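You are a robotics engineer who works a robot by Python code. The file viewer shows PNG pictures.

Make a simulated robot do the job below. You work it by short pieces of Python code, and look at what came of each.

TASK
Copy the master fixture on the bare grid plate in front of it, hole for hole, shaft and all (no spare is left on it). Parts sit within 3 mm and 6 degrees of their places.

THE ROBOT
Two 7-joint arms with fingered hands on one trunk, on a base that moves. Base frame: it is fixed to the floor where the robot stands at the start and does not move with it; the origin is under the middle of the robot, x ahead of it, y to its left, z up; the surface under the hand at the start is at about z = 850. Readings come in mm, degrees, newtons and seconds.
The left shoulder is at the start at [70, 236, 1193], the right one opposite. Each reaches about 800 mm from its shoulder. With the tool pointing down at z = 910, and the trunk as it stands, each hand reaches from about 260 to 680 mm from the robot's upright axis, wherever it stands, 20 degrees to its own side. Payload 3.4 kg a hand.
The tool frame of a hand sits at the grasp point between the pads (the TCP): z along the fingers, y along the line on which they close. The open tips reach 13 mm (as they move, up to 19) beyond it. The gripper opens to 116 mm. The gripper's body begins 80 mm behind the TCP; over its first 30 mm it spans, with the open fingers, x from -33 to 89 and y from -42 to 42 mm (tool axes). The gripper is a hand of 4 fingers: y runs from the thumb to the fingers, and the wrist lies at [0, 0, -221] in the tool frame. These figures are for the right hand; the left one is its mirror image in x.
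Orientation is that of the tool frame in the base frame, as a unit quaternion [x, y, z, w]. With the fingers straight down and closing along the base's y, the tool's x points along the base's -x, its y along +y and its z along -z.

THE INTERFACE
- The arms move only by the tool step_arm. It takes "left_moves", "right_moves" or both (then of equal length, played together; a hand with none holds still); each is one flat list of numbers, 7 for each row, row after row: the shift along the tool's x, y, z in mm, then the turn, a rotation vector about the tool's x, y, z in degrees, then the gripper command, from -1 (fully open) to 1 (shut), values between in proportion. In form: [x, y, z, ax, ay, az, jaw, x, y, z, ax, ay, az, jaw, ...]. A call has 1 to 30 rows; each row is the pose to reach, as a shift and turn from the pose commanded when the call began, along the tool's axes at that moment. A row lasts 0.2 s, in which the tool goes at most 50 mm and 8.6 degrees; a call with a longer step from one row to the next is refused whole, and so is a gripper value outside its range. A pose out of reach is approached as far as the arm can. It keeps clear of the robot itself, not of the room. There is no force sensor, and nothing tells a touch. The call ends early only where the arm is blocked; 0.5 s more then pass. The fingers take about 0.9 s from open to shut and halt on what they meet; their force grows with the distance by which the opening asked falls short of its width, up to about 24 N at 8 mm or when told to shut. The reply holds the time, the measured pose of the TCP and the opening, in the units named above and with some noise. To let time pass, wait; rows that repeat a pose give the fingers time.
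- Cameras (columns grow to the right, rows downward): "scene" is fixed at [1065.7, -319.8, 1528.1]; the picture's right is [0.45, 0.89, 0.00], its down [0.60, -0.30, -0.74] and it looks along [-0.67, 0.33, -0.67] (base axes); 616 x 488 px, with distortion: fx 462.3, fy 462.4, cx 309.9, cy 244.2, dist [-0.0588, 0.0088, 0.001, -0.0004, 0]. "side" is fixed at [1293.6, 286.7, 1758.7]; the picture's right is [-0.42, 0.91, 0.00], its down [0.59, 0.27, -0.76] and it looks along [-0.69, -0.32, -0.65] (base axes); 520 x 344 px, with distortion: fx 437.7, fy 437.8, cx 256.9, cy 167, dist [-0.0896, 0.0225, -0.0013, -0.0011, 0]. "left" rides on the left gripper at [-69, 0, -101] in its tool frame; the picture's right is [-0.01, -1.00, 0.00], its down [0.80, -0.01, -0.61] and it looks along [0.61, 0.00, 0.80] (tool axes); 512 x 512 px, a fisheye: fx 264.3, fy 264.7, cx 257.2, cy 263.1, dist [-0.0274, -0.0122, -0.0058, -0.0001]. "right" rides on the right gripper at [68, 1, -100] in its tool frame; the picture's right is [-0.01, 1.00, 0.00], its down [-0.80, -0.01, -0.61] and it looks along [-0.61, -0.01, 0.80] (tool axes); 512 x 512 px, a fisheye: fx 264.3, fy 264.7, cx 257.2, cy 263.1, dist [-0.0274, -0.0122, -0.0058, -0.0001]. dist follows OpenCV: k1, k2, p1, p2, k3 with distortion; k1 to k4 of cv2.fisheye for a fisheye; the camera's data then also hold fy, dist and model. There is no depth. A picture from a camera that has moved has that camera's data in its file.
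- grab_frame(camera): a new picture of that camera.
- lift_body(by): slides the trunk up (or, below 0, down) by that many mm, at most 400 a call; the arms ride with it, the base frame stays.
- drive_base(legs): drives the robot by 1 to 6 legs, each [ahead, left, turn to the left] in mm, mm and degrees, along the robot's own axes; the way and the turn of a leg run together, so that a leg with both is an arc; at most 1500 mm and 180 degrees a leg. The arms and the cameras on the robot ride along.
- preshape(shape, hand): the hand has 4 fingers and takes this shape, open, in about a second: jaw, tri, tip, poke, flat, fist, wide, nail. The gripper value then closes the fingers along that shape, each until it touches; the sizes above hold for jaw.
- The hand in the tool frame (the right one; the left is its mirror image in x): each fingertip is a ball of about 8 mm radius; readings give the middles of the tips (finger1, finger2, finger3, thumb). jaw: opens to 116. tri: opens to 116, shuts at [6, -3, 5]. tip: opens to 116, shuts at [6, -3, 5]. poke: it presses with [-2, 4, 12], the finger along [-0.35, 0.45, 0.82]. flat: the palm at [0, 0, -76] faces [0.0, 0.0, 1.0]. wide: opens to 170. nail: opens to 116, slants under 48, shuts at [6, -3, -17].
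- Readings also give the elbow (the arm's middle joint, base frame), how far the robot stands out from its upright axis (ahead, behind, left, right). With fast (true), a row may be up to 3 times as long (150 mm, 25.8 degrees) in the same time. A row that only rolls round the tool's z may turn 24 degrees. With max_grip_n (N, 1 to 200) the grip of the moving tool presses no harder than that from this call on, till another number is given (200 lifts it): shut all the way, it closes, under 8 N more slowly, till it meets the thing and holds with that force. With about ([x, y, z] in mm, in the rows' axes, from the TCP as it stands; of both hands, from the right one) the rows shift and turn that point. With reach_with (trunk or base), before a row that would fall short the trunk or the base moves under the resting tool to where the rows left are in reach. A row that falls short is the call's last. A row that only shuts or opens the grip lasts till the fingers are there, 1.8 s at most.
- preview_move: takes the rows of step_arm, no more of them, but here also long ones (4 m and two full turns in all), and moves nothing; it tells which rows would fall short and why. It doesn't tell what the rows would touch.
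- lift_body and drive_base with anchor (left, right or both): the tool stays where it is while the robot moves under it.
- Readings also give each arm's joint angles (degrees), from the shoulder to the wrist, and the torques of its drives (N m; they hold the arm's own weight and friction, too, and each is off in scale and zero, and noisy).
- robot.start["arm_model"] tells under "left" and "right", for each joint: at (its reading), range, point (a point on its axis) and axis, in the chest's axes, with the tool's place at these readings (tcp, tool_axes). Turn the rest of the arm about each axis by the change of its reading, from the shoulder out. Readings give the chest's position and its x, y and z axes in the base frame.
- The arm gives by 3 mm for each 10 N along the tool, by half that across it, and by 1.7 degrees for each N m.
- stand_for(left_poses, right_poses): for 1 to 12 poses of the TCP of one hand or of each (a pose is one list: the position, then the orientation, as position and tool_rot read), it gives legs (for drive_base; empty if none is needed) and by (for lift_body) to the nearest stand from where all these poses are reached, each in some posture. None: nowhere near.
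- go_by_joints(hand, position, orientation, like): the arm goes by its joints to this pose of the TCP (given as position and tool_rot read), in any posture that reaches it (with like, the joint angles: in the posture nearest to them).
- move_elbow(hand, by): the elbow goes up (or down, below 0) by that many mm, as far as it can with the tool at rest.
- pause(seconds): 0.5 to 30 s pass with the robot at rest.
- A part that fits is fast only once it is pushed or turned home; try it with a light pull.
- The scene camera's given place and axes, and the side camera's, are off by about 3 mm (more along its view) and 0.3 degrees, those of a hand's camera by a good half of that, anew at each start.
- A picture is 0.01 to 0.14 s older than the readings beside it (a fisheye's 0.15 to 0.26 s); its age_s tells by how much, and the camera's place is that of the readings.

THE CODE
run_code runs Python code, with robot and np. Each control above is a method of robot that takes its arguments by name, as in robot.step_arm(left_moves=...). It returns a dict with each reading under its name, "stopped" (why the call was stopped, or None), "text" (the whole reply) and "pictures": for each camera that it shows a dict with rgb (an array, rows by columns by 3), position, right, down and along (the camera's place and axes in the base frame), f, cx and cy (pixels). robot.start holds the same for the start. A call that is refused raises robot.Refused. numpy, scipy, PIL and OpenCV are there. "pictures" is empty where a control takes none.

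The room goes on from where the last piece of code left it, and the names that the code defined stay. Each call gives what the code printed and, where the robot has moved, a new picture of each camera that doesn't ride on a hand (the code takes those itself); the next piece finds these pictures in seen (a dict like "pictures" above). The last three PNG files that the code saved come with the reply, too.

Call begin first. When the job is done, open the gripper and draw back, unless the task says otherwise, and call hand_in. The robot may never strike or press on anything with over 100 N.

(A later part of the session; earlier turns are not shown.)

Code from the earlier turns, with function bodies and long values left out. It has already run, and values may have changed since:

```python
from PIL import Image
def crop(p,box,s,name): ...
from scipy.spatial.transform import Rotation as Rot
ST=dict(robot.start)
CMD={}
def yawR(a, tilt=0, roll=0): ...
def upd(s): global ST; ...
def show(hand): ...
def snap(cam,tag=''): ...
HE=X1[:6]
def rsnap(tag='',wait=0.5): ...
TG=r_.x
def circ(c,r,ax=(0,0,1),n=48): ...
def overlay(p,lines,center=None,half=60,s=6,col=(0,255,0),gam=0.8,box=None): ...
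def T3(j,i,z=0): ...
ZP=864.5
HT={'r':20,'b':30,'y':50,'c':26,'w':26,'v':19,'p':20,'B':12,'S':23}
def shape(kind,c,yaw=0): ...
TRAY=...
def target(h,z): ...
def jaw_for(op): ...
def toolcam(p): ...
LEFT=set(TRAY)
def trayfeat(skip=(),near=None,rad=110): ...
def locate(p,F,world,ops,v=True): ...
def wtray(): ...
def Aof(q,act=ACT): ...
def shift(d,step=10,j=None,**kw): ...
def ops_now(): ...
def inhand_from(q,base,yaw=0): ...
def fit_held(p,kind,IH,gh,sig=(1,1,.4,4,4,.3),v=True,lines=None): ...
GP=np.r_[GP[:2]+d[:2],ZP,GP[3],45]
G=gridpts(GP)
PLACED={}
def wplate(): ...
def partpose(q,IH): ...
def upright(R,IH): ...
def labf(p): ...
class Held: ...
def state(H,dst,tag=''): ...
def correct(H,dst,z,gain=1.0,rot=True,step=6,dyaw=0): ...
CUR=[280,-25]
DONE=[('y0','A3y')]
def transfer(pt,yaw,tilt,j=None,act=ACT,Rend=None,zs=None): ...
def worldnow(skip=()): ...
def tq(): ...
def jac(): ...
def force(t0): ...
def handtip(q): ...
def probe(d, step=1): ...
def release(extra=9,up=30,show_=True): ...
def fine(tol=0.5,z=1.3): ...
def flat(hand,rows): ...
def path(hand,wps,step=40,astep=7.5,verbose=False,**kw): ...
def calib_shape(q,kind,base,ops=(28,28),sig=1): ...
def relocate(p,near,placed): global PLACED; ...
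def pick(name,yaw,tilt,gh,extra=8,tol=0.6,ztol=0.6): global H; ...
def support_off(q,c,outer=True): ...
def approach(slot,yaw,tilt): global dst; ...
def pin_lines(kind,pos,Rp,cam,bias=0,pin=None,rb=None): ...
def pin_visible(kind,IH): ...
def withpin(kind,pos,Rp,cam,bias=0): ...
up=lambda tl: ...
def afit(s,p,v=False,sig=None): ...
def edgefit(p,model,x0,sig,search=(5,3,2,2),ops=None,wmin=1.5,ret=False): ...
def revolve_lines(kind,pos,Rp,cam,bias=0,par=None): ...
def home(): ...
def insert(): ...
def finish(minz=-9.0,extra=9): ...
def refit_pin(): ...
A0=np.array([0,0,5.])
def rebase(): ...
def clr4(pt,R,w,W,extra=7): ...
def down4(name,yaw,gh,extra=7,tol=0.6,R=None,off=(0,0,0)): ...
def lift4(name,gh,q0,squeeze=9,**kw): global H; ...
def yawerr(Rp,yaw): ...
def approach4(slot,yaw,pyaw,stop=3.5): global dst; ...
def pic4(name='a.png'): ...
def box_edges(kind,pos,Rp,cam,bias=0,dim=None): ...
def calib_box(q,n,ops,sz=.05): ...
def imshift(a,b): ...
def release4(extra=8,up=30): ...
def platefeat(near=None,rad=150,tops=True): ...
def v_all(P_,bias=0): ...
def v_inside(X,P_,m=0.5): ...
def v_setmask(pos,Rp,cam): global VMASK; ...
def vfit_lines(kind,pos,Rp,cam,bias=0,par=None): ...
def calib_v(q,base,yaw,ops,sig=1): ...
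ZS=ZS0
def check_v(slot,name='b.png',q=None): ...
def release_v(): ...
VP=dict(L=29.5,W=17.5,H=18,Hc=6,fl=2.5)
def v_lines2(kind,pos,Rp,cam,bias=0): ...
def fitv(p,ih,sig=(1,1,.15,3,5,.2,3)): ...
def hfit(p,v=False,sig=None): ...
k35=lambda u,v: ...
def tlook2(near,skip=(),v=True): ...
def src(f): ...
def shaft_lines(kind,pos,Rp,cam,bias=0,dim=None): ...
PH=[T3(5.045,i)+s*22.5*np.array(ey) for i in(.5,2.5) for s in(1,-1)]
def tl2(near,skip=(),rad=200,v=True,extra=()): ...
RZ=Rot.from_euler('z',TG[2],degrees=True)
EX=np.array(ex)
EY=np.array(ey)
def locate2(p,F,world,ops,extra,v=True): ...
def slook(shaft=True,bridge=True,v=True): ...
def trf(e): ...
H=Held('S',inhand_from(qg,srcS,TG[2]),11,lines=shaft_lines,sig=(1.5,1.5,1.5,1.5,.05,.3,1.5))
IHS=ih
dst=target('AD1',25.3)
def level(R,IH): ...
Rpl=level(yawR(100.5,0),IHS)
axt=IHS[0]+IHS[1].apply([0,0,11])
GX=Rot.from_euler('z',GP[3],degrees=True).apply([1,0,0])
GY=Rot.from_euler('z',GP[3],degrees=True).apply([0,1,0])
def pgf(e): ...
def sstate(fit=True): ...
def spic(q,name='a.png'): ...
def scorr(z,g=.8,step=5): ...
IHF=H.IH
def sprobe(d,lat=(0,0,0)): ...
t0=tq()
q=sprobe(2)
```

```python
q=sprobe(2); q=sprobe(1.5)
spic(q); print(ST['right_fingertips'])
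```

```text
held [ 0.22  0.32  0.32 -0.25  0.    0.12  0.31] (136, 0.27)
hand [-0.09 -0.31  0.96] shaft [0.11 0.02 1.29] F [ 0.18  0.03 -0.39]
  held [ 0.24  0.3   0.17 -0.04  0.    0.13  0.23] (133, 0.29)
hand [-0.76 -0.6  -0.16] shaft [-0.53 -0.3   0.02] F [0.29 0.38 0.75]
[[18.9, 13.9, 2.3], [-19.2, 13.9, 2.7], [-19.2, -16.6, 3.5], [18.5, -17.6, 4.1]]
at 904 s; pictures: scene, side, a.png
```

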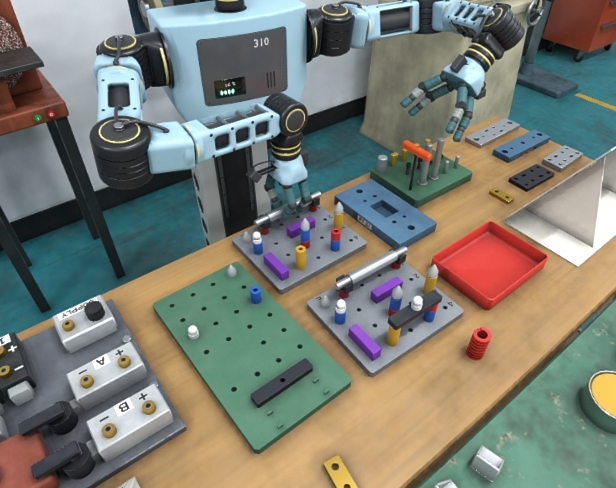

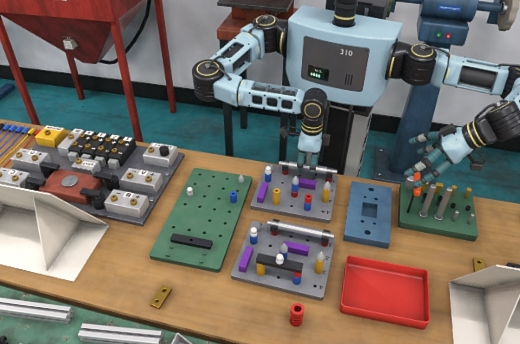

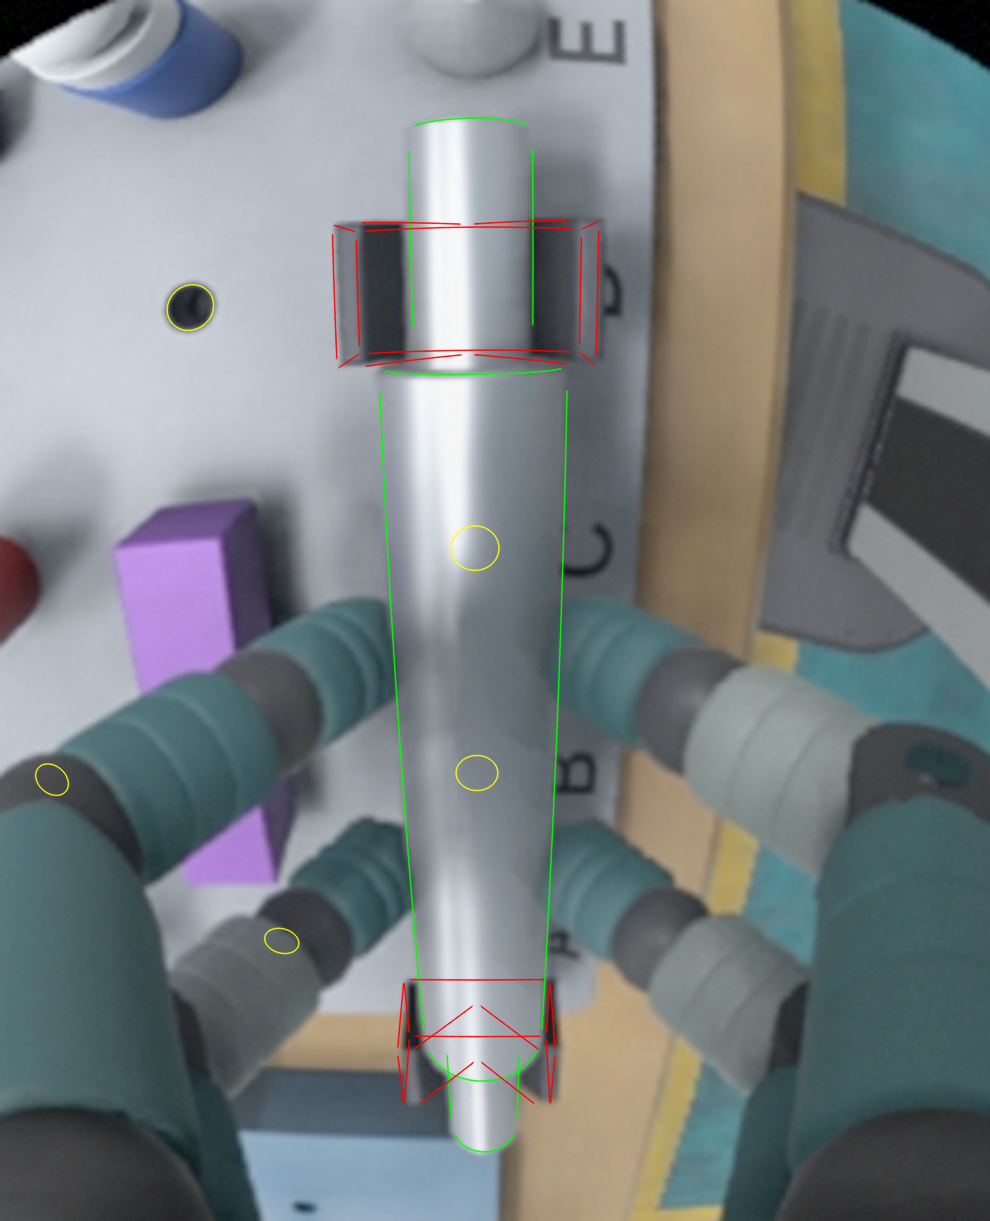

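```python
q=sprobe(1.2); print(ST['right_fingertips']); q=sprobe(1.0); print(ST['right_fingertips'])
spic(q)
```

```text
held [ 0.33  0.29  0.36 -0.06  0.    0.12  0.1 ] (137, 0.27)
hand [-0.66 -0.33 -0.81] shaft [-0.35 -0.03 -0.44] F [ 1.17 -0.06  6.38]
[[18.7, 13.0, 3.6], [-19.2, 13.9, 2.7], [-19.2, -16.6, 3.5], [18.5, -17.6, 4.1]]
  held [ 0.29  0.29  0.46 -0.06  0.    0.12  0.09] (139, 0.28)
hand [-0.39 -0.37 -0.89] shaft [-0.13 -0.08 -0.42] F [-0.07  0.28  7.34]
[[18.9, 13.6, 3.2], [-19.2, 13.9, 2.7], [-19.2, -16.6, 3.5], [18.5, -17.4, 4.0]]
at 905 s; pictures: scene, side, a.png
```

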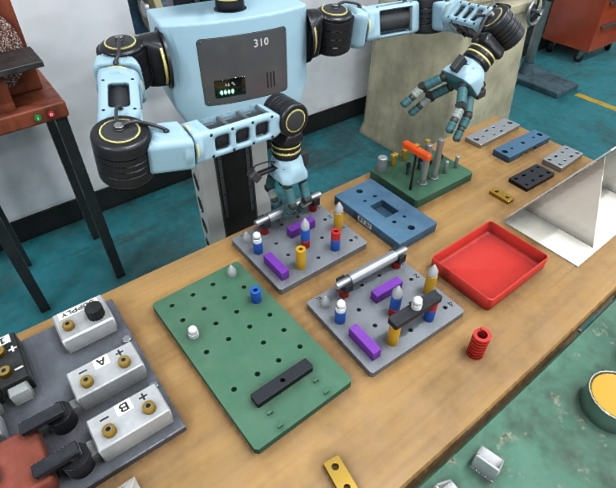

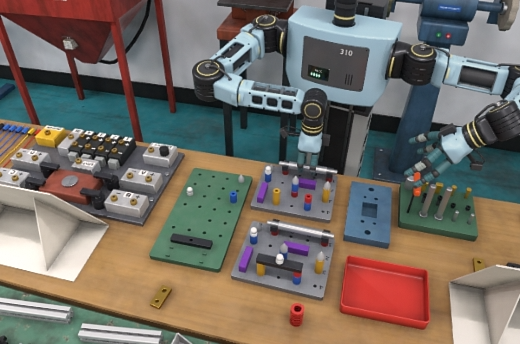

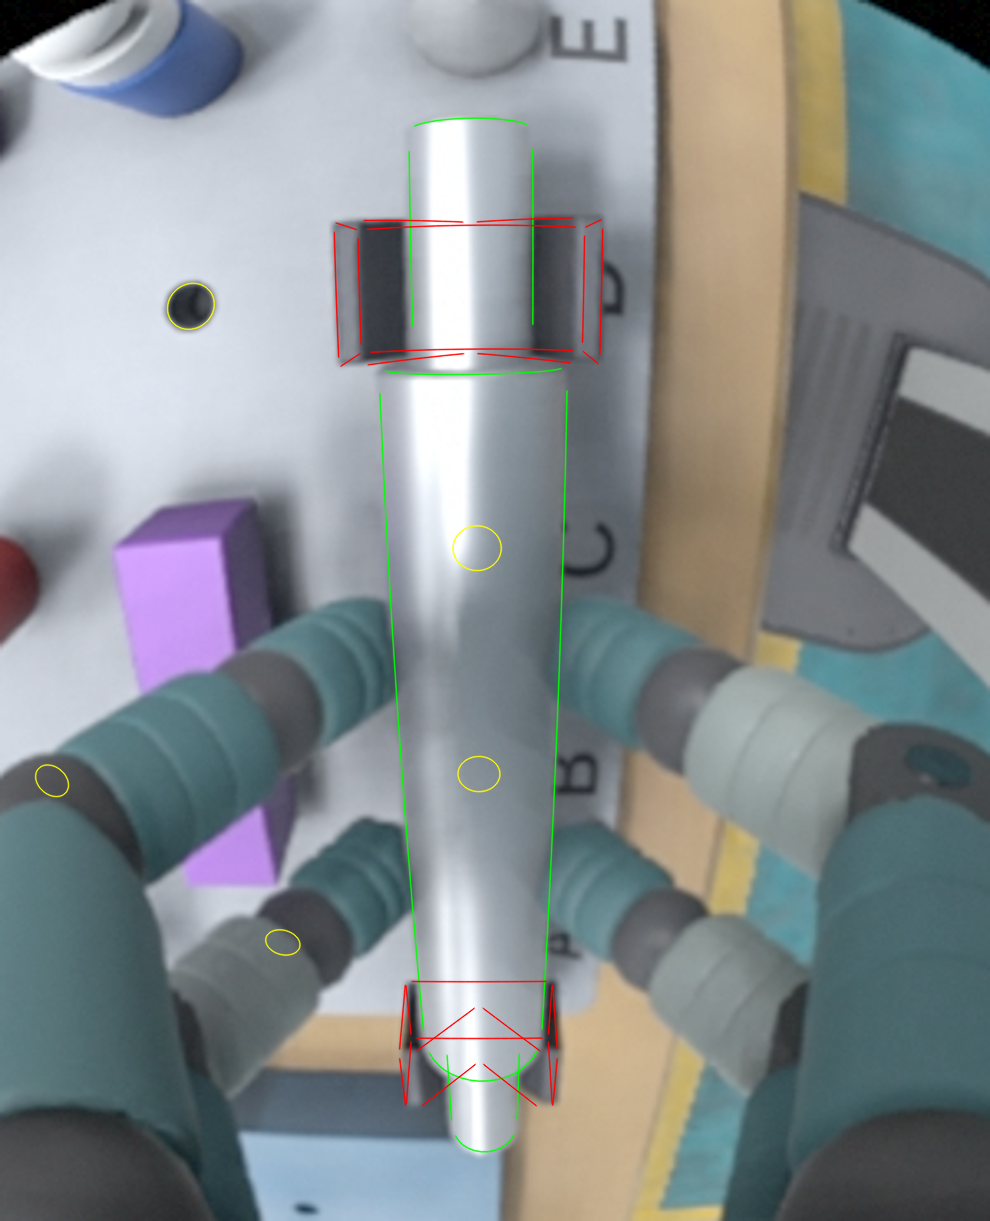

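```python
shift([0,0,0.6]); path('right',[(None,None,jaw_for(19)),(None,None,jaw_for(25)),(None,None,jaw_for(32))])
PLACED['AD1S']=dst; DONE.append(('S0','AD1S')); HT['S']=22
shift([0,0,35],8)
p=rsnap('plate'); q=locate(p,platefeat(dst,190),wplate(),ops_now(),True)
ih0=inhand_from(q,dst,GP[3]); ih=fit_held(q,'S',ih0,11,sig=(1,1,2,1,.05,.15,1),lines=shaft_lines); b,Rp=partpose(q,ih); print('seat',pgf(b-dst),yawerr(Rp,GP[3]))
Rz=Rot.from_euler('z',GP[3],degrees=True)
Image.fromarray(overlay(q,shaft_lines('S',dst,Rz,q['position'])+[(circ(c,r),(255,255,0)) for c,r in platefeat(dst,190)],box=(110,10,410,380),s=3.3,gam=.65)).save('a.png')
```

```text
locate 10 [ 0.5  -0.12 -0.08 -0.04 -0.02  0.04  0.05 -0.01] (131, 0.19)
  held [-0.22  0.15 -0.29  0.03 -0.    0.12  0.21] (174, 0.17)
seat [-0.22  0.15 -0.29] 0.21051729983409473
at 909 s; pictures: scene, side, a.png
```

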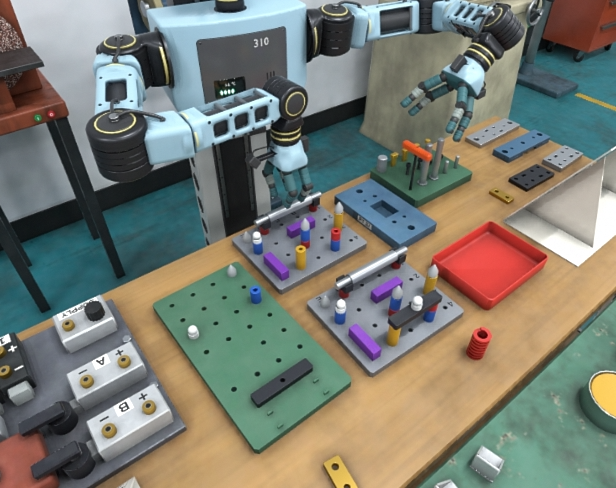

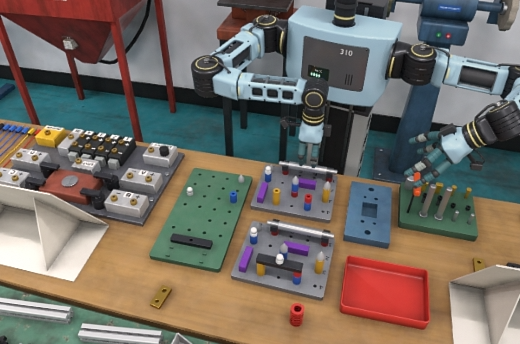

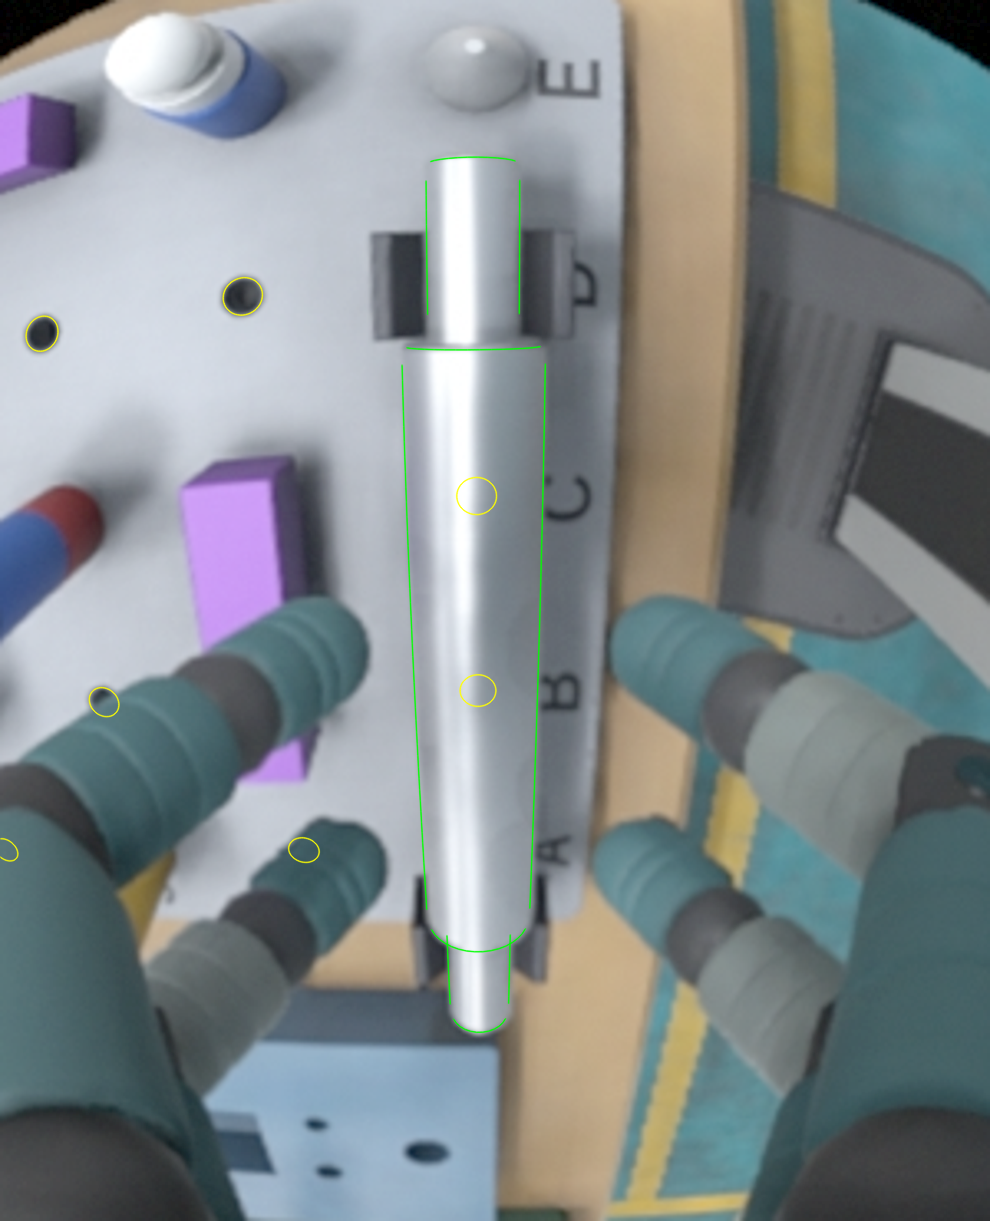

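```python
transfer(np.array([470,-120,ZS]),101.7,0,act=A0)
upd(robot.drive_base(legs=[[100,0,0]])); rebase(); BX=110
print(ST['chest position'],ST['right_position'],ST['right_elbow'])
q=tl2(T3(3,1)); CMD['right']=(q['tool'][0],CMD['right'][1])
srcB=T3(*TRAY['B0']); RB=yawR(101.7,0); aB=srcB+[0,0,9.8]
transfer(aB+[0,0,28],101.7,0,jaw_for(22+8),act=A0)
def blook(bridge=True,v=True):
    def ext(cam): return box_edges('B',srcB,RZ,cam) if bridge else []
    return locate2(rsnap('tray'),trayfeat((),srcB,200)+[(c,4.) for c in PH],wtray(),ops_now(),ext,v)
q=blook(); e=Aof(q,A0)-aB; print('above',trf(e),ST['right_fingertips'])
shift(-e*[.8,.8,1]+[0,0,12],6)
q=blook(False); e=Aof(q,A0)-aB; print('above',trf(e)); x=calib_box(q,'B0',ops_now(),sz=1)
Image.fromarray(overlay(q,[circ(c,4) for c in PH]+box_edges('B',srcB,RZ,q['position']),box=(110,10,480,380),s=3)).save('b.png')
```

```text
[115.5, 1.9, 1188.7] [569.8, -118.2, 1019.4] [419.3, -383.0, 1188.4]
  locate 21 [ 1.28 -0.34  1.07 -0.02 -0.03 -0.01  0.05  0.37] (350, 0.15)
  locate 14 [-0.54 -1.73  0.18 -0.04  0.08 -0.13  0.17  0.36] (300, 0.24)
above [-0.6   0.53 28.78] [[19.0, 23.4, 4.7], [-19.5, 23.4, 5.9], [-19.7, -22.8, 4.5], [18.3, -23.2, 3.7]]
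  locate 14 [-0.19 -0.49  1.17  0.    0.04  0.02  0.16  0.44] (175, 0.17)
above [-0.67 -0.34 11.77]
B0 [ 22.26 110.92  12.11  -0.18   0.56   0.01] (116, 0.3)
at 918 s; pictures: scene, side, b.png
```

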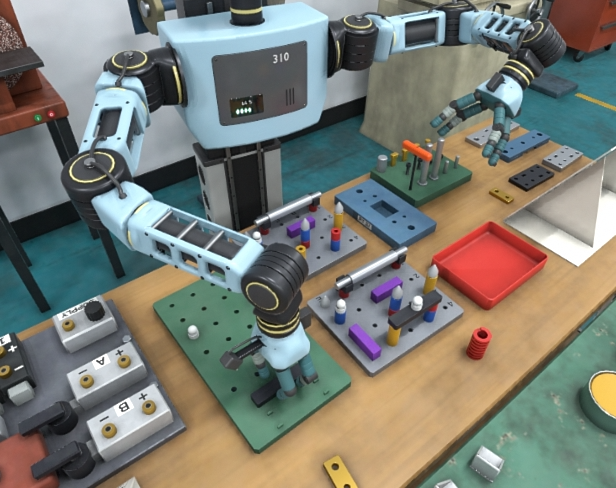

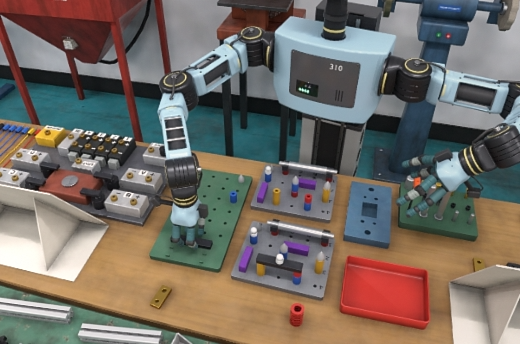

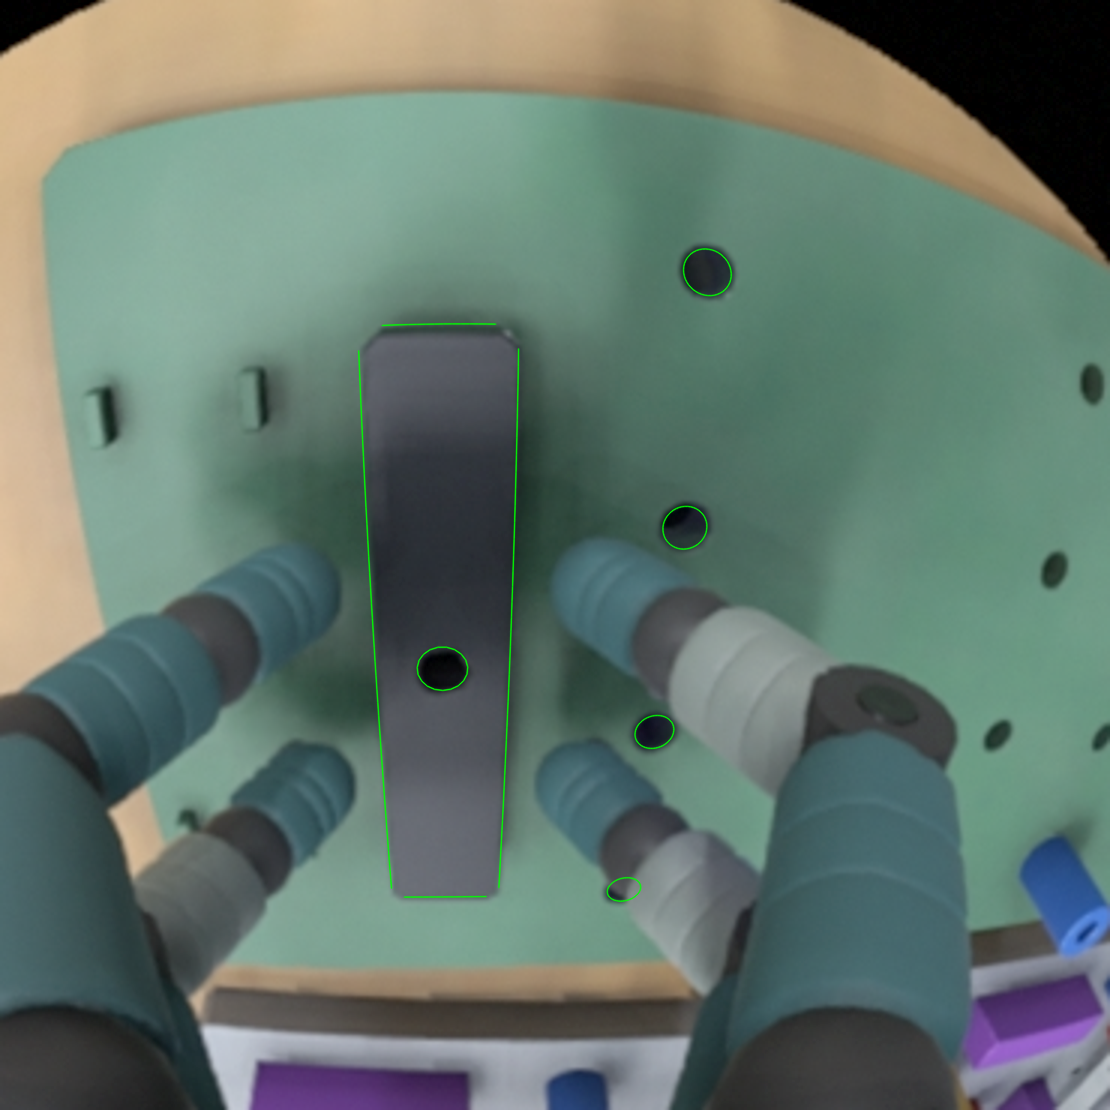

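```python
aB=srcB+[0,0,9.0]; e=Aof(q,A0)-aB
t0=tq(); shift(-e*[.7,.7,1]+[0,0,2.5],4)
q=blook(); e=Aof(q,A0)-aB; print('at',trf(e),force(t0)); t0=tq()
shift(-e*[.6,.6,1]+[0,0,.3],2)
q=blook(); e=Aof(q,A0)-aB; print('at',trf(e),force(t0),ST['right_fingertips'])
Image.fromarray(overlay(q,[circ(c,4) for c in PH]+box_edges('B',srcB,RZ,q['position']),box=(150,90,400,340),s=4)).save('b.png')
```

```text
locate 14 [-0.23 -0.97  0.96 -0.03  0.12 -0.15  0.13  0.42] (259, 0.23)
at [0.07 0.3  2.26] [ 0.56 -0.63  4.09]
  locate 14 [-0.18 -0.94  0.92 -0.02  0.11 -0.06  0.12  0.41] (257, 0.27)
at [0.64 0.29 1.92] [-0.71  0.    3.63] [[18.3, 24.1, 5.1], [-19.3, 22.8, 4.3], [-19.7, -22.8, 4.5], [18.3, -23.2, 3.7]]
at 921 s; pictures: scene, side, b.png
```

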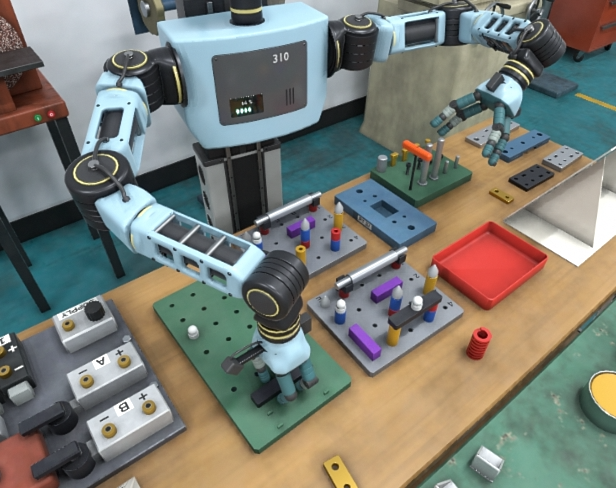

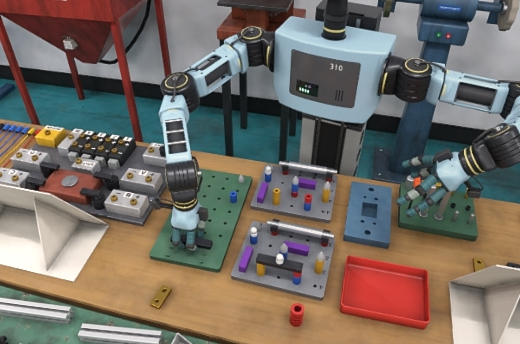

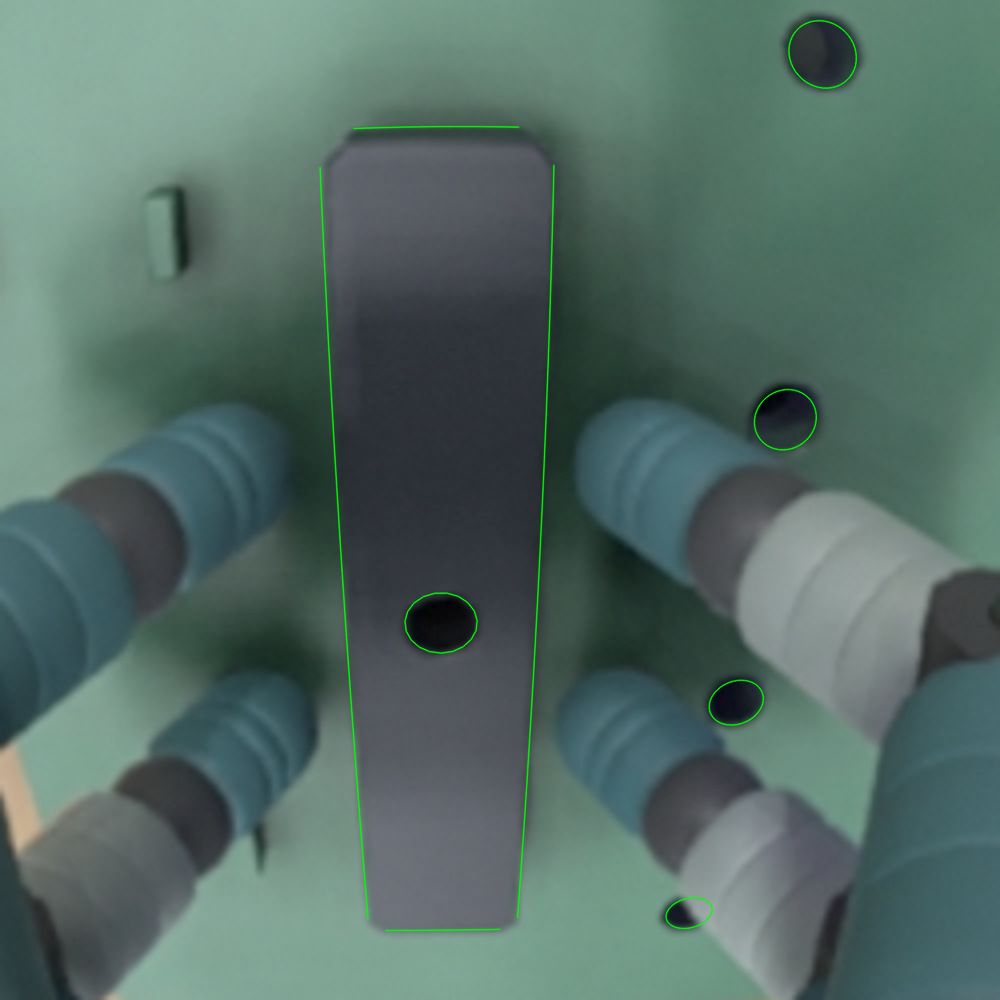

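```python
shift([0,0,2.2]-0.4*EX); 
q=blook(); print('at',trf(Aof(q,A0)-srcB),force(t0))
path('right',[(None,None,jaw_for(22-9))]*2)
qg=blook(); print('gripped',trf(Aof(qg,A0)-srcB),ST['right_fingertips'],ST['right_opening'])
H=Held('B',inhand_from(qg,srcB,TG[2]),9,lines=box_edges,sig=(1.5,1.5,1,1,1.5,.3,1.5)); H.name='B0'; H.qg=qg; H.rs=0.3
ih=fit_held(qg,'B',H.IH0,9,sig=H.sig,lines=box_edges)
t0=tq(); shift([0,0,4],2); print('force',force(t0)); p=rsnap('held'); ih=fit_held(p,'B',H.IH0,9,sig=H.sig,lines=box_edges)
shift([0,0,10],3); print('force',force(t0)); p=rsnap('held'); ih=fit_held(p,'B',H.IH0,9,sig=H.sig,lines=box_edges); print(ST['right_fingertips'],ST['right_opening'])
Image.fromarray(np.hstack([overlay(toolcam(x_),box_edges('B',*H.IH0,HE[:3]),box=(180,100,340,340),s=4.5) for x_ in(qg,p)])).save('c.png')
```

```text
locate 14 [ 0.53 -1.42  1.44 -0.01  0.07 -0.04  0.09  0.43] (255, 0.24)
at [ 0.55 -0.25 11.24] [-0.45  0.32 -3.69]
  locate 14 [ 0.08 -1.45  0.81 -0.01  0.15 -0.07  0.15  0.38] (235, 0.28)
gripped [ 0.08 -0.23 10.31] [[18.3, 15.5, 4.0], [-19.3, 15.2, 3.3], [-19.2, -15.4, 3.8], [18.3, -15.6, 3.3]] 20.4
  held [ 0.05  0.09  0.28  0.01  0.06  0.03 -0.09] (88, 0.18)
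force [ 0.02  0.97 -1.  ]
  held [ 0.01  0.13  0.25  0.07 -0.02  0.03 -0.09] (88, 0.23)
force [ 0.03  0.29 -0.25]
  held [-0.03  0.15  0.19  0.07  0.15  0.02 -0.07] (86, 0.23)
[[18.3, 15.5, 4.0], [-19.3, 15.2, 3.3], [-19.2, -15.4, 3.8], [18.3, -15.6, 3.3]] 20.4
at 927 s; pictures: scene, side, c.png
```

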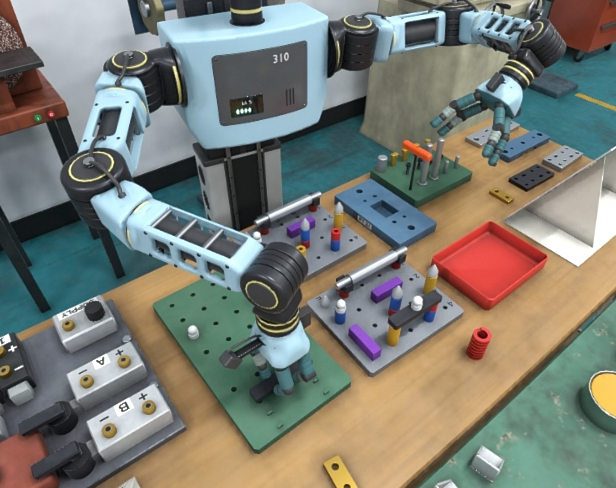

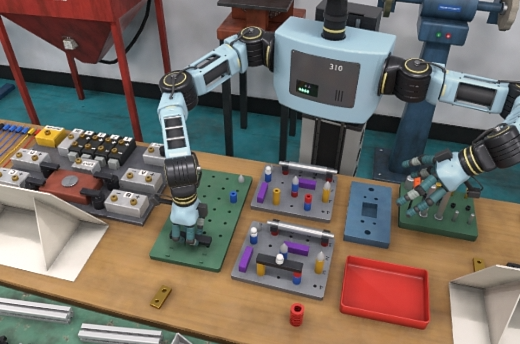

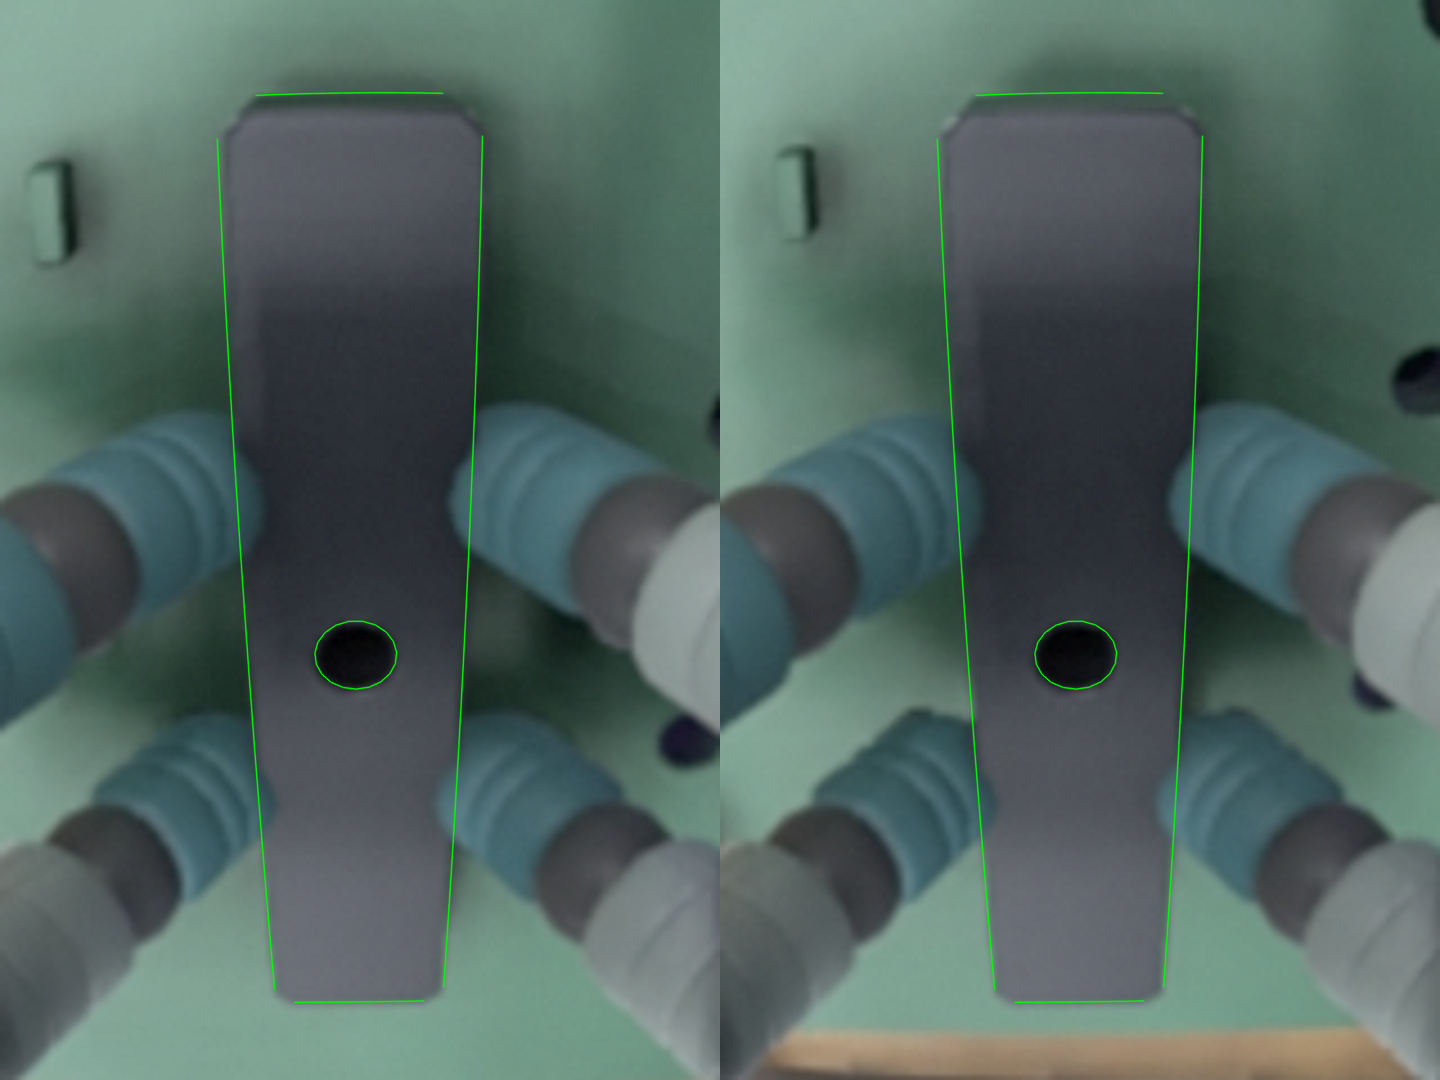

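```python
H.IH=ih; H.anchor=ih; IHB=ih; LEFT.discard('B0'); H.sig=(1.5,1.5,.06,1,1.5,.3,1.5)
shift([0,0,25],10); shift(-28*EX,14)
q=blook(False); H.fit(q,v=True)
BH=[srcB+s*45*EY for s in(1,-1)]
Image.fromarray(overlay(q,[circ(c,4) for c in PH+BH]+box_edges('B',*partpose(q,H.IH),q['position']),box=(110,60,400,350),s=3.5)).save('b.png')
ps=snap('scene'); crop(ps,(210,310,350,430),8,'a.png')
print(PLACED['B4r']-G['B4'],PLACED['D4y']-G['D4'],PLACED['B4b']-G['B4'])
```

```text
locate 14 [-0.63 -0.56  0.09 -0.01  0.01 -0.04  0.17  0.38] (158, 0.17)
  held [-0.14 -0.03  0.    0.14  0.    0.01 -0.17] (99, 0.17)
[ 0.15 -0.07 30.  ] [0. 0. 0.] [0. 0. 0.]
at 930 s; pictures: scene, side, b.png, a.png
```

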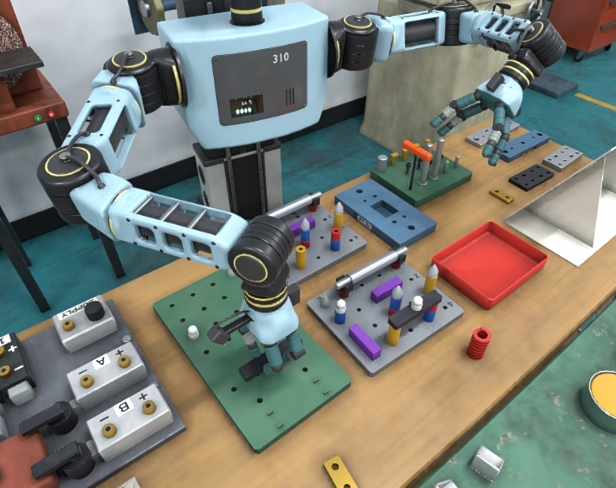

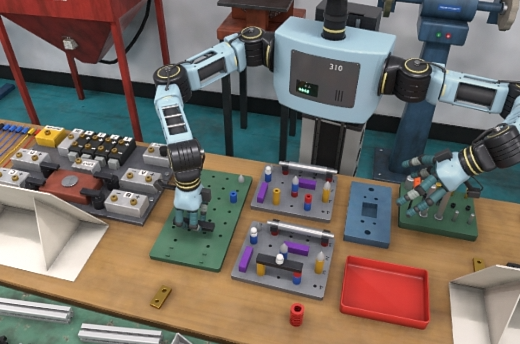

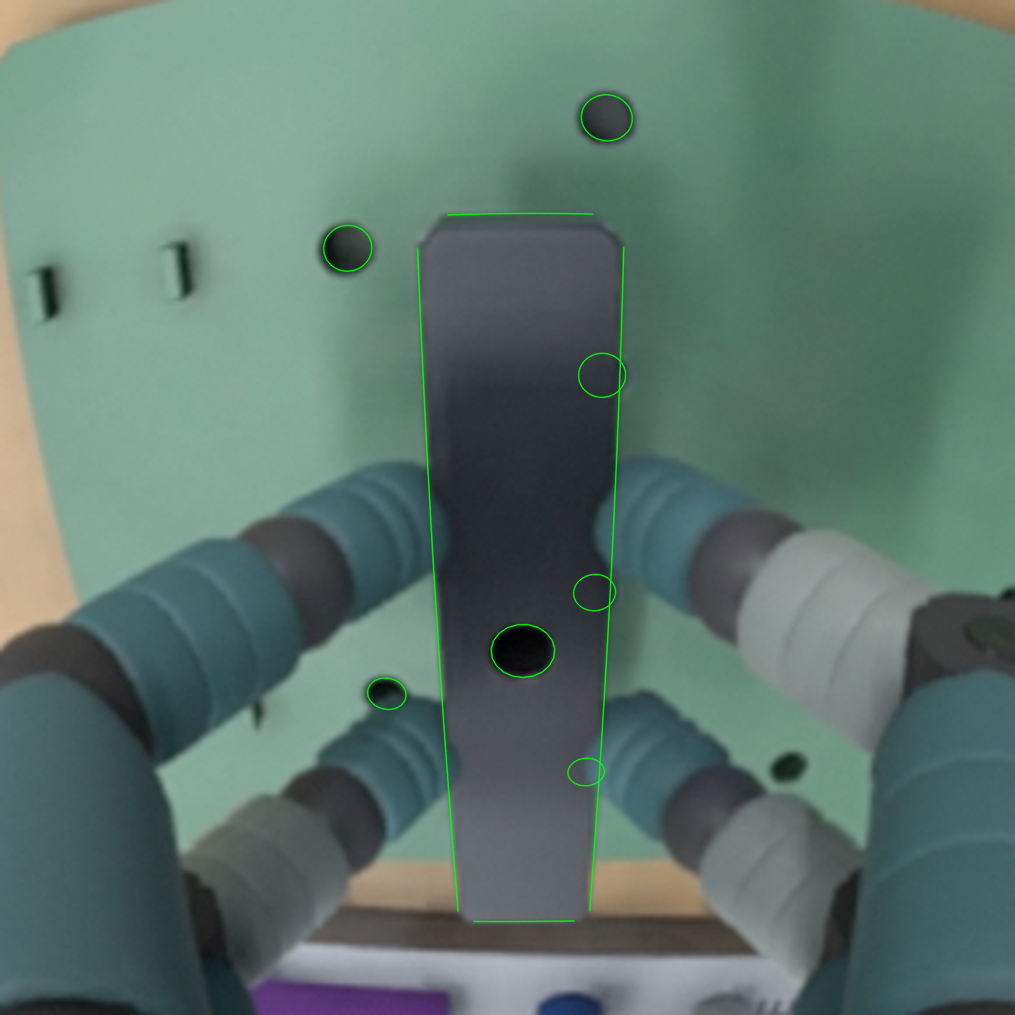

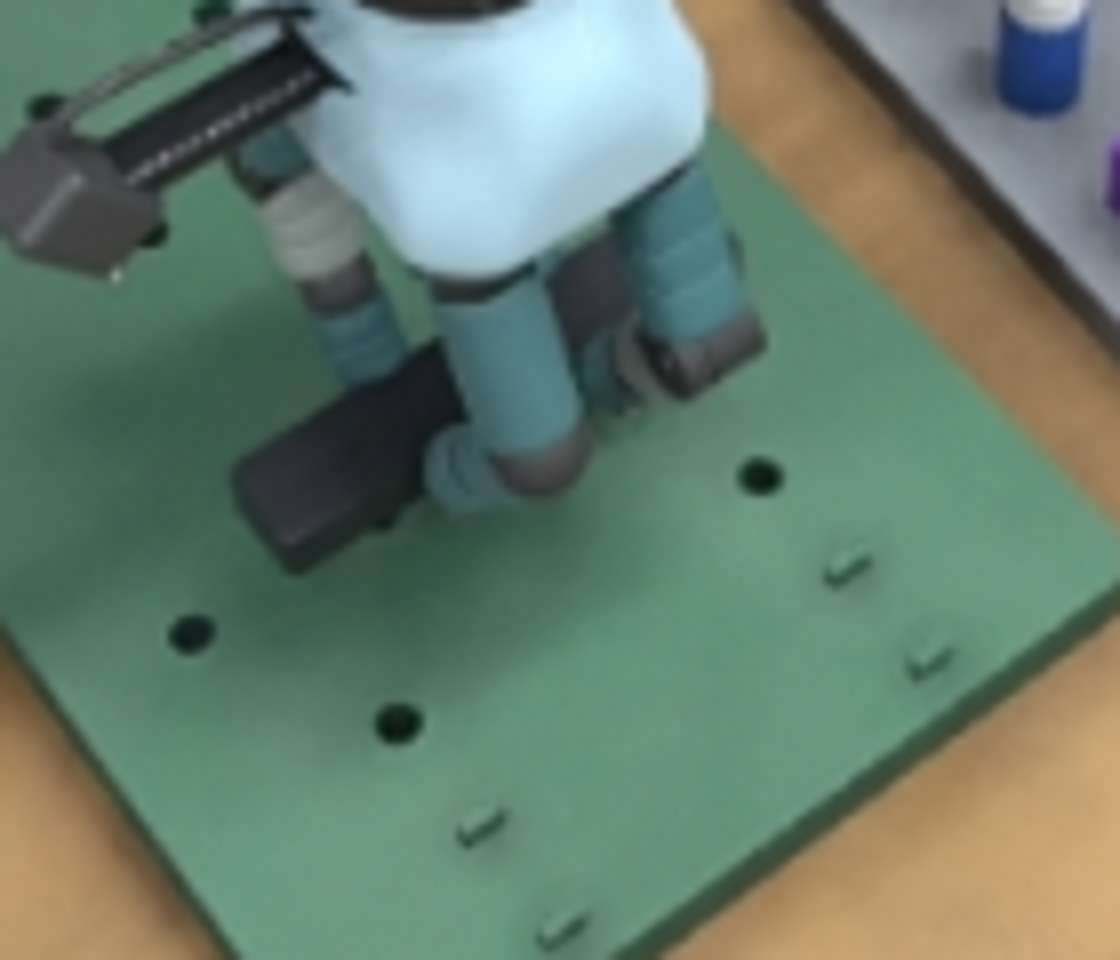

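```python
dst=target('C4',50); H.slot='C4B'; H.pyaw=GP[3]
Rb=upright(yawR(100.5,0),H.IH); Rb=Rot.from_euler('z',-yawerr(Rb*H.IH[1],GP[3]),degrees=True)*Rb
print(np.degrees((Rb*yawR(100.5,0).inv()).as_rotvec()),clr4(dst+[0,0,10],Rb,22,worldnow(['B4b','B4r','D4y'])))
transfer(dst+[0,0,45]+25*GX+Rb.apply(np.array(A0)-H.IH[0]),100.5,0,act=A0,Rend=Rb)
q=state(H,dst); print(yawerr(H.Rp,GP[3])); show('right')
def tops(q,names=('B4','D4')):
    out={}
    for hname in names:
        c=np.r_[G[hname][:2],ZP+49.85]; tp,tR=q['tool']; Mi=tR.as_matrix()
        x,info=edgefit(q,lambda x:[(circ(c+x[0]*GX+x[1]*GY,r,n=33)-tp)@Mi for r in(9.8+x[2],4.2+x[3])],np.zeros(4),[1.5,1.5,.3,.3],ops=ops_now()); print(hname,x,info); out[hname]=x[:2]
    return out
tops(q)
Image.fromarray(overlay(q,box_edges('B',*partpose(q,H.IH),q['position'])+[(circ(c,r),(255,255,0)) for c,r in platefeat(dst)],box=(110,50,450,370),s=3.3)).save('a.png')
```

```text
[-0.11 -0.11  0.07] (np.float64(9.1), 'C3c')
 tip [23.96  4.65 34.48] tilt [-0.1  -0.15] free dz 0.00 hand z 54.59 cmd [ 28.29 -13.97  55.16]
0.07184956153517419
right pos [480.   16.6 973.3] err [ 0.23  0.33 -1.31] rot err [ 0.21 -0.12 -0.02] open 20.4 q [85.1, 17.1, -84.6, 108.4, -93.5, 95.1, 80.6]
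B4 [ 0.4  -0.01  0.19 -0.29] (37, 0.21)
D4 [-0.03 -0.07 -0.05 -0.21] (62, 0.21)
at 933 s; pictures: scene, side, a.png
```

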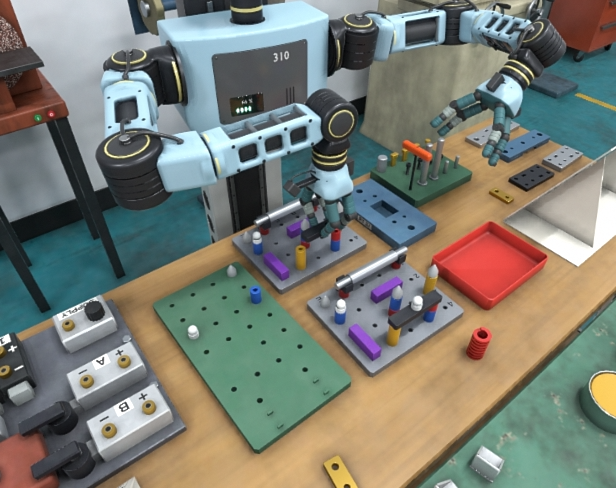

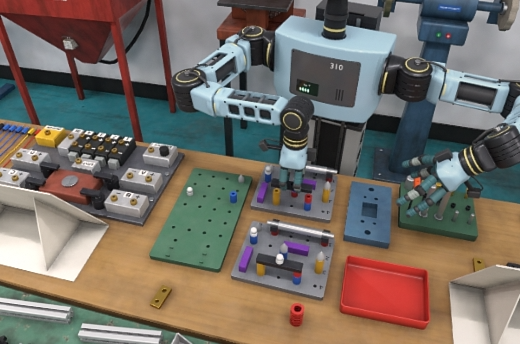

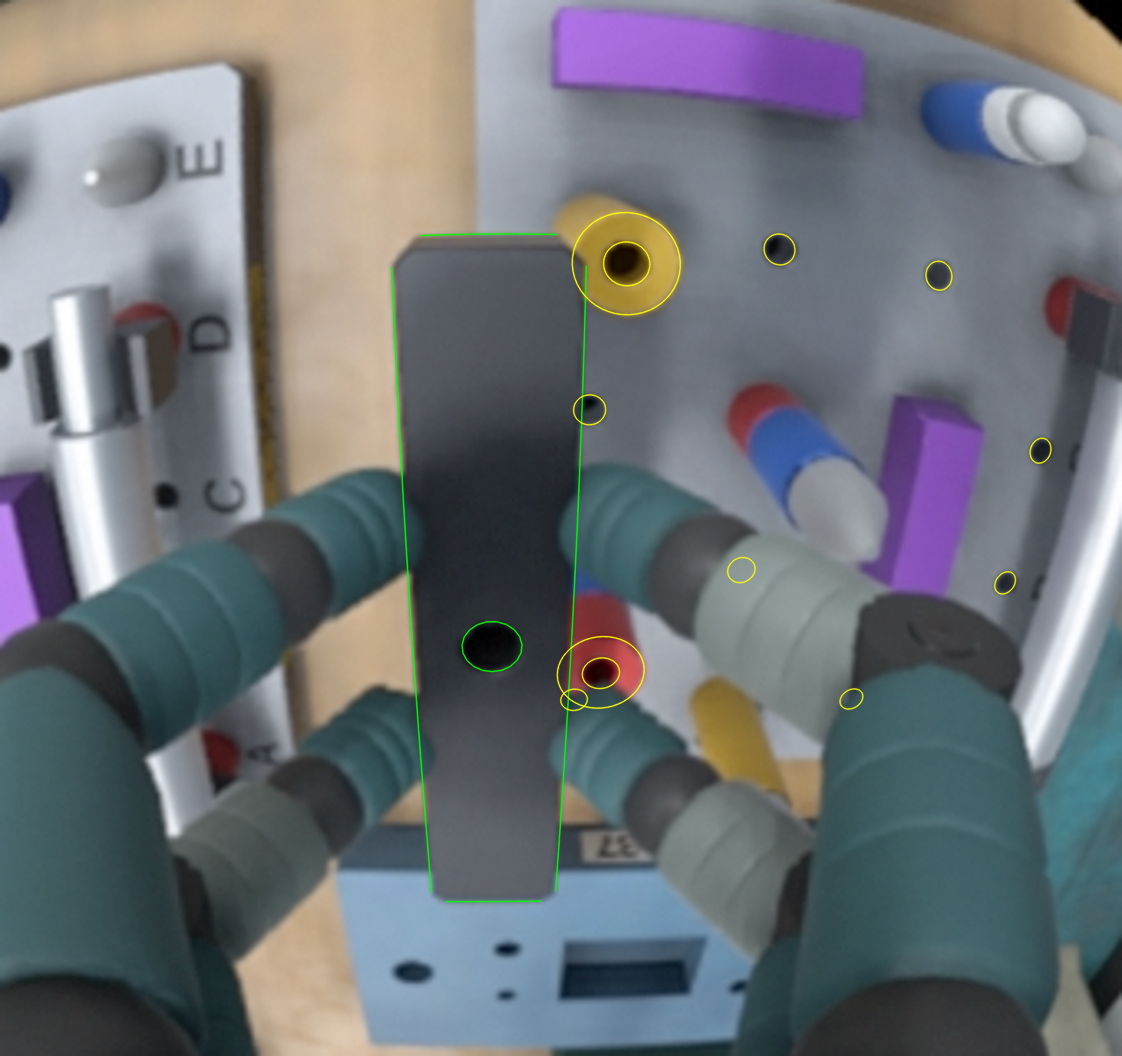

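```python
dst=target('C4',50)+0.15*GX
correct(H,dst,16,step=12,dyaw=-yawerr(H.Rp,GP[3])); state(H,dst); print('   yaw err',yawerr(H.Rp,GP[3]))
for z,g in((7,.9),(3.5,.7)):
    correct(H,dst,z,gain=g,dyaw=-g*yawerr(H.Rp,GP[3]),rot=np.abs(H.ax).max()>.5); state(H,dst); print('   yaw err',yawerr(H.Rp,GP[3]))
pic4()
```

```text
tip [ 0.04 -1.12 15.47] tilt [0.24 0.35] free dz 0.00 hand z 35.74 cmd [  4.19 -18.59  36.72]
   yaw err -0.05495518994904103
 tip [0.63 0.47 6.74] tilt [0.23 0.35] free dz 0.00 hand z 27.01 cmd [  4.18 -17.58  28.25]
   yaw err -0.04879101609492409
 tip [0.51 1.08 4.14] tilt [0.23 0.35] free dz 0.00 hand z 24.41 cmd [  3.75 -17.91  25.01]
   yaw err -0.05670564902933961
at 937 s; pictures: scene, side, a.png
```

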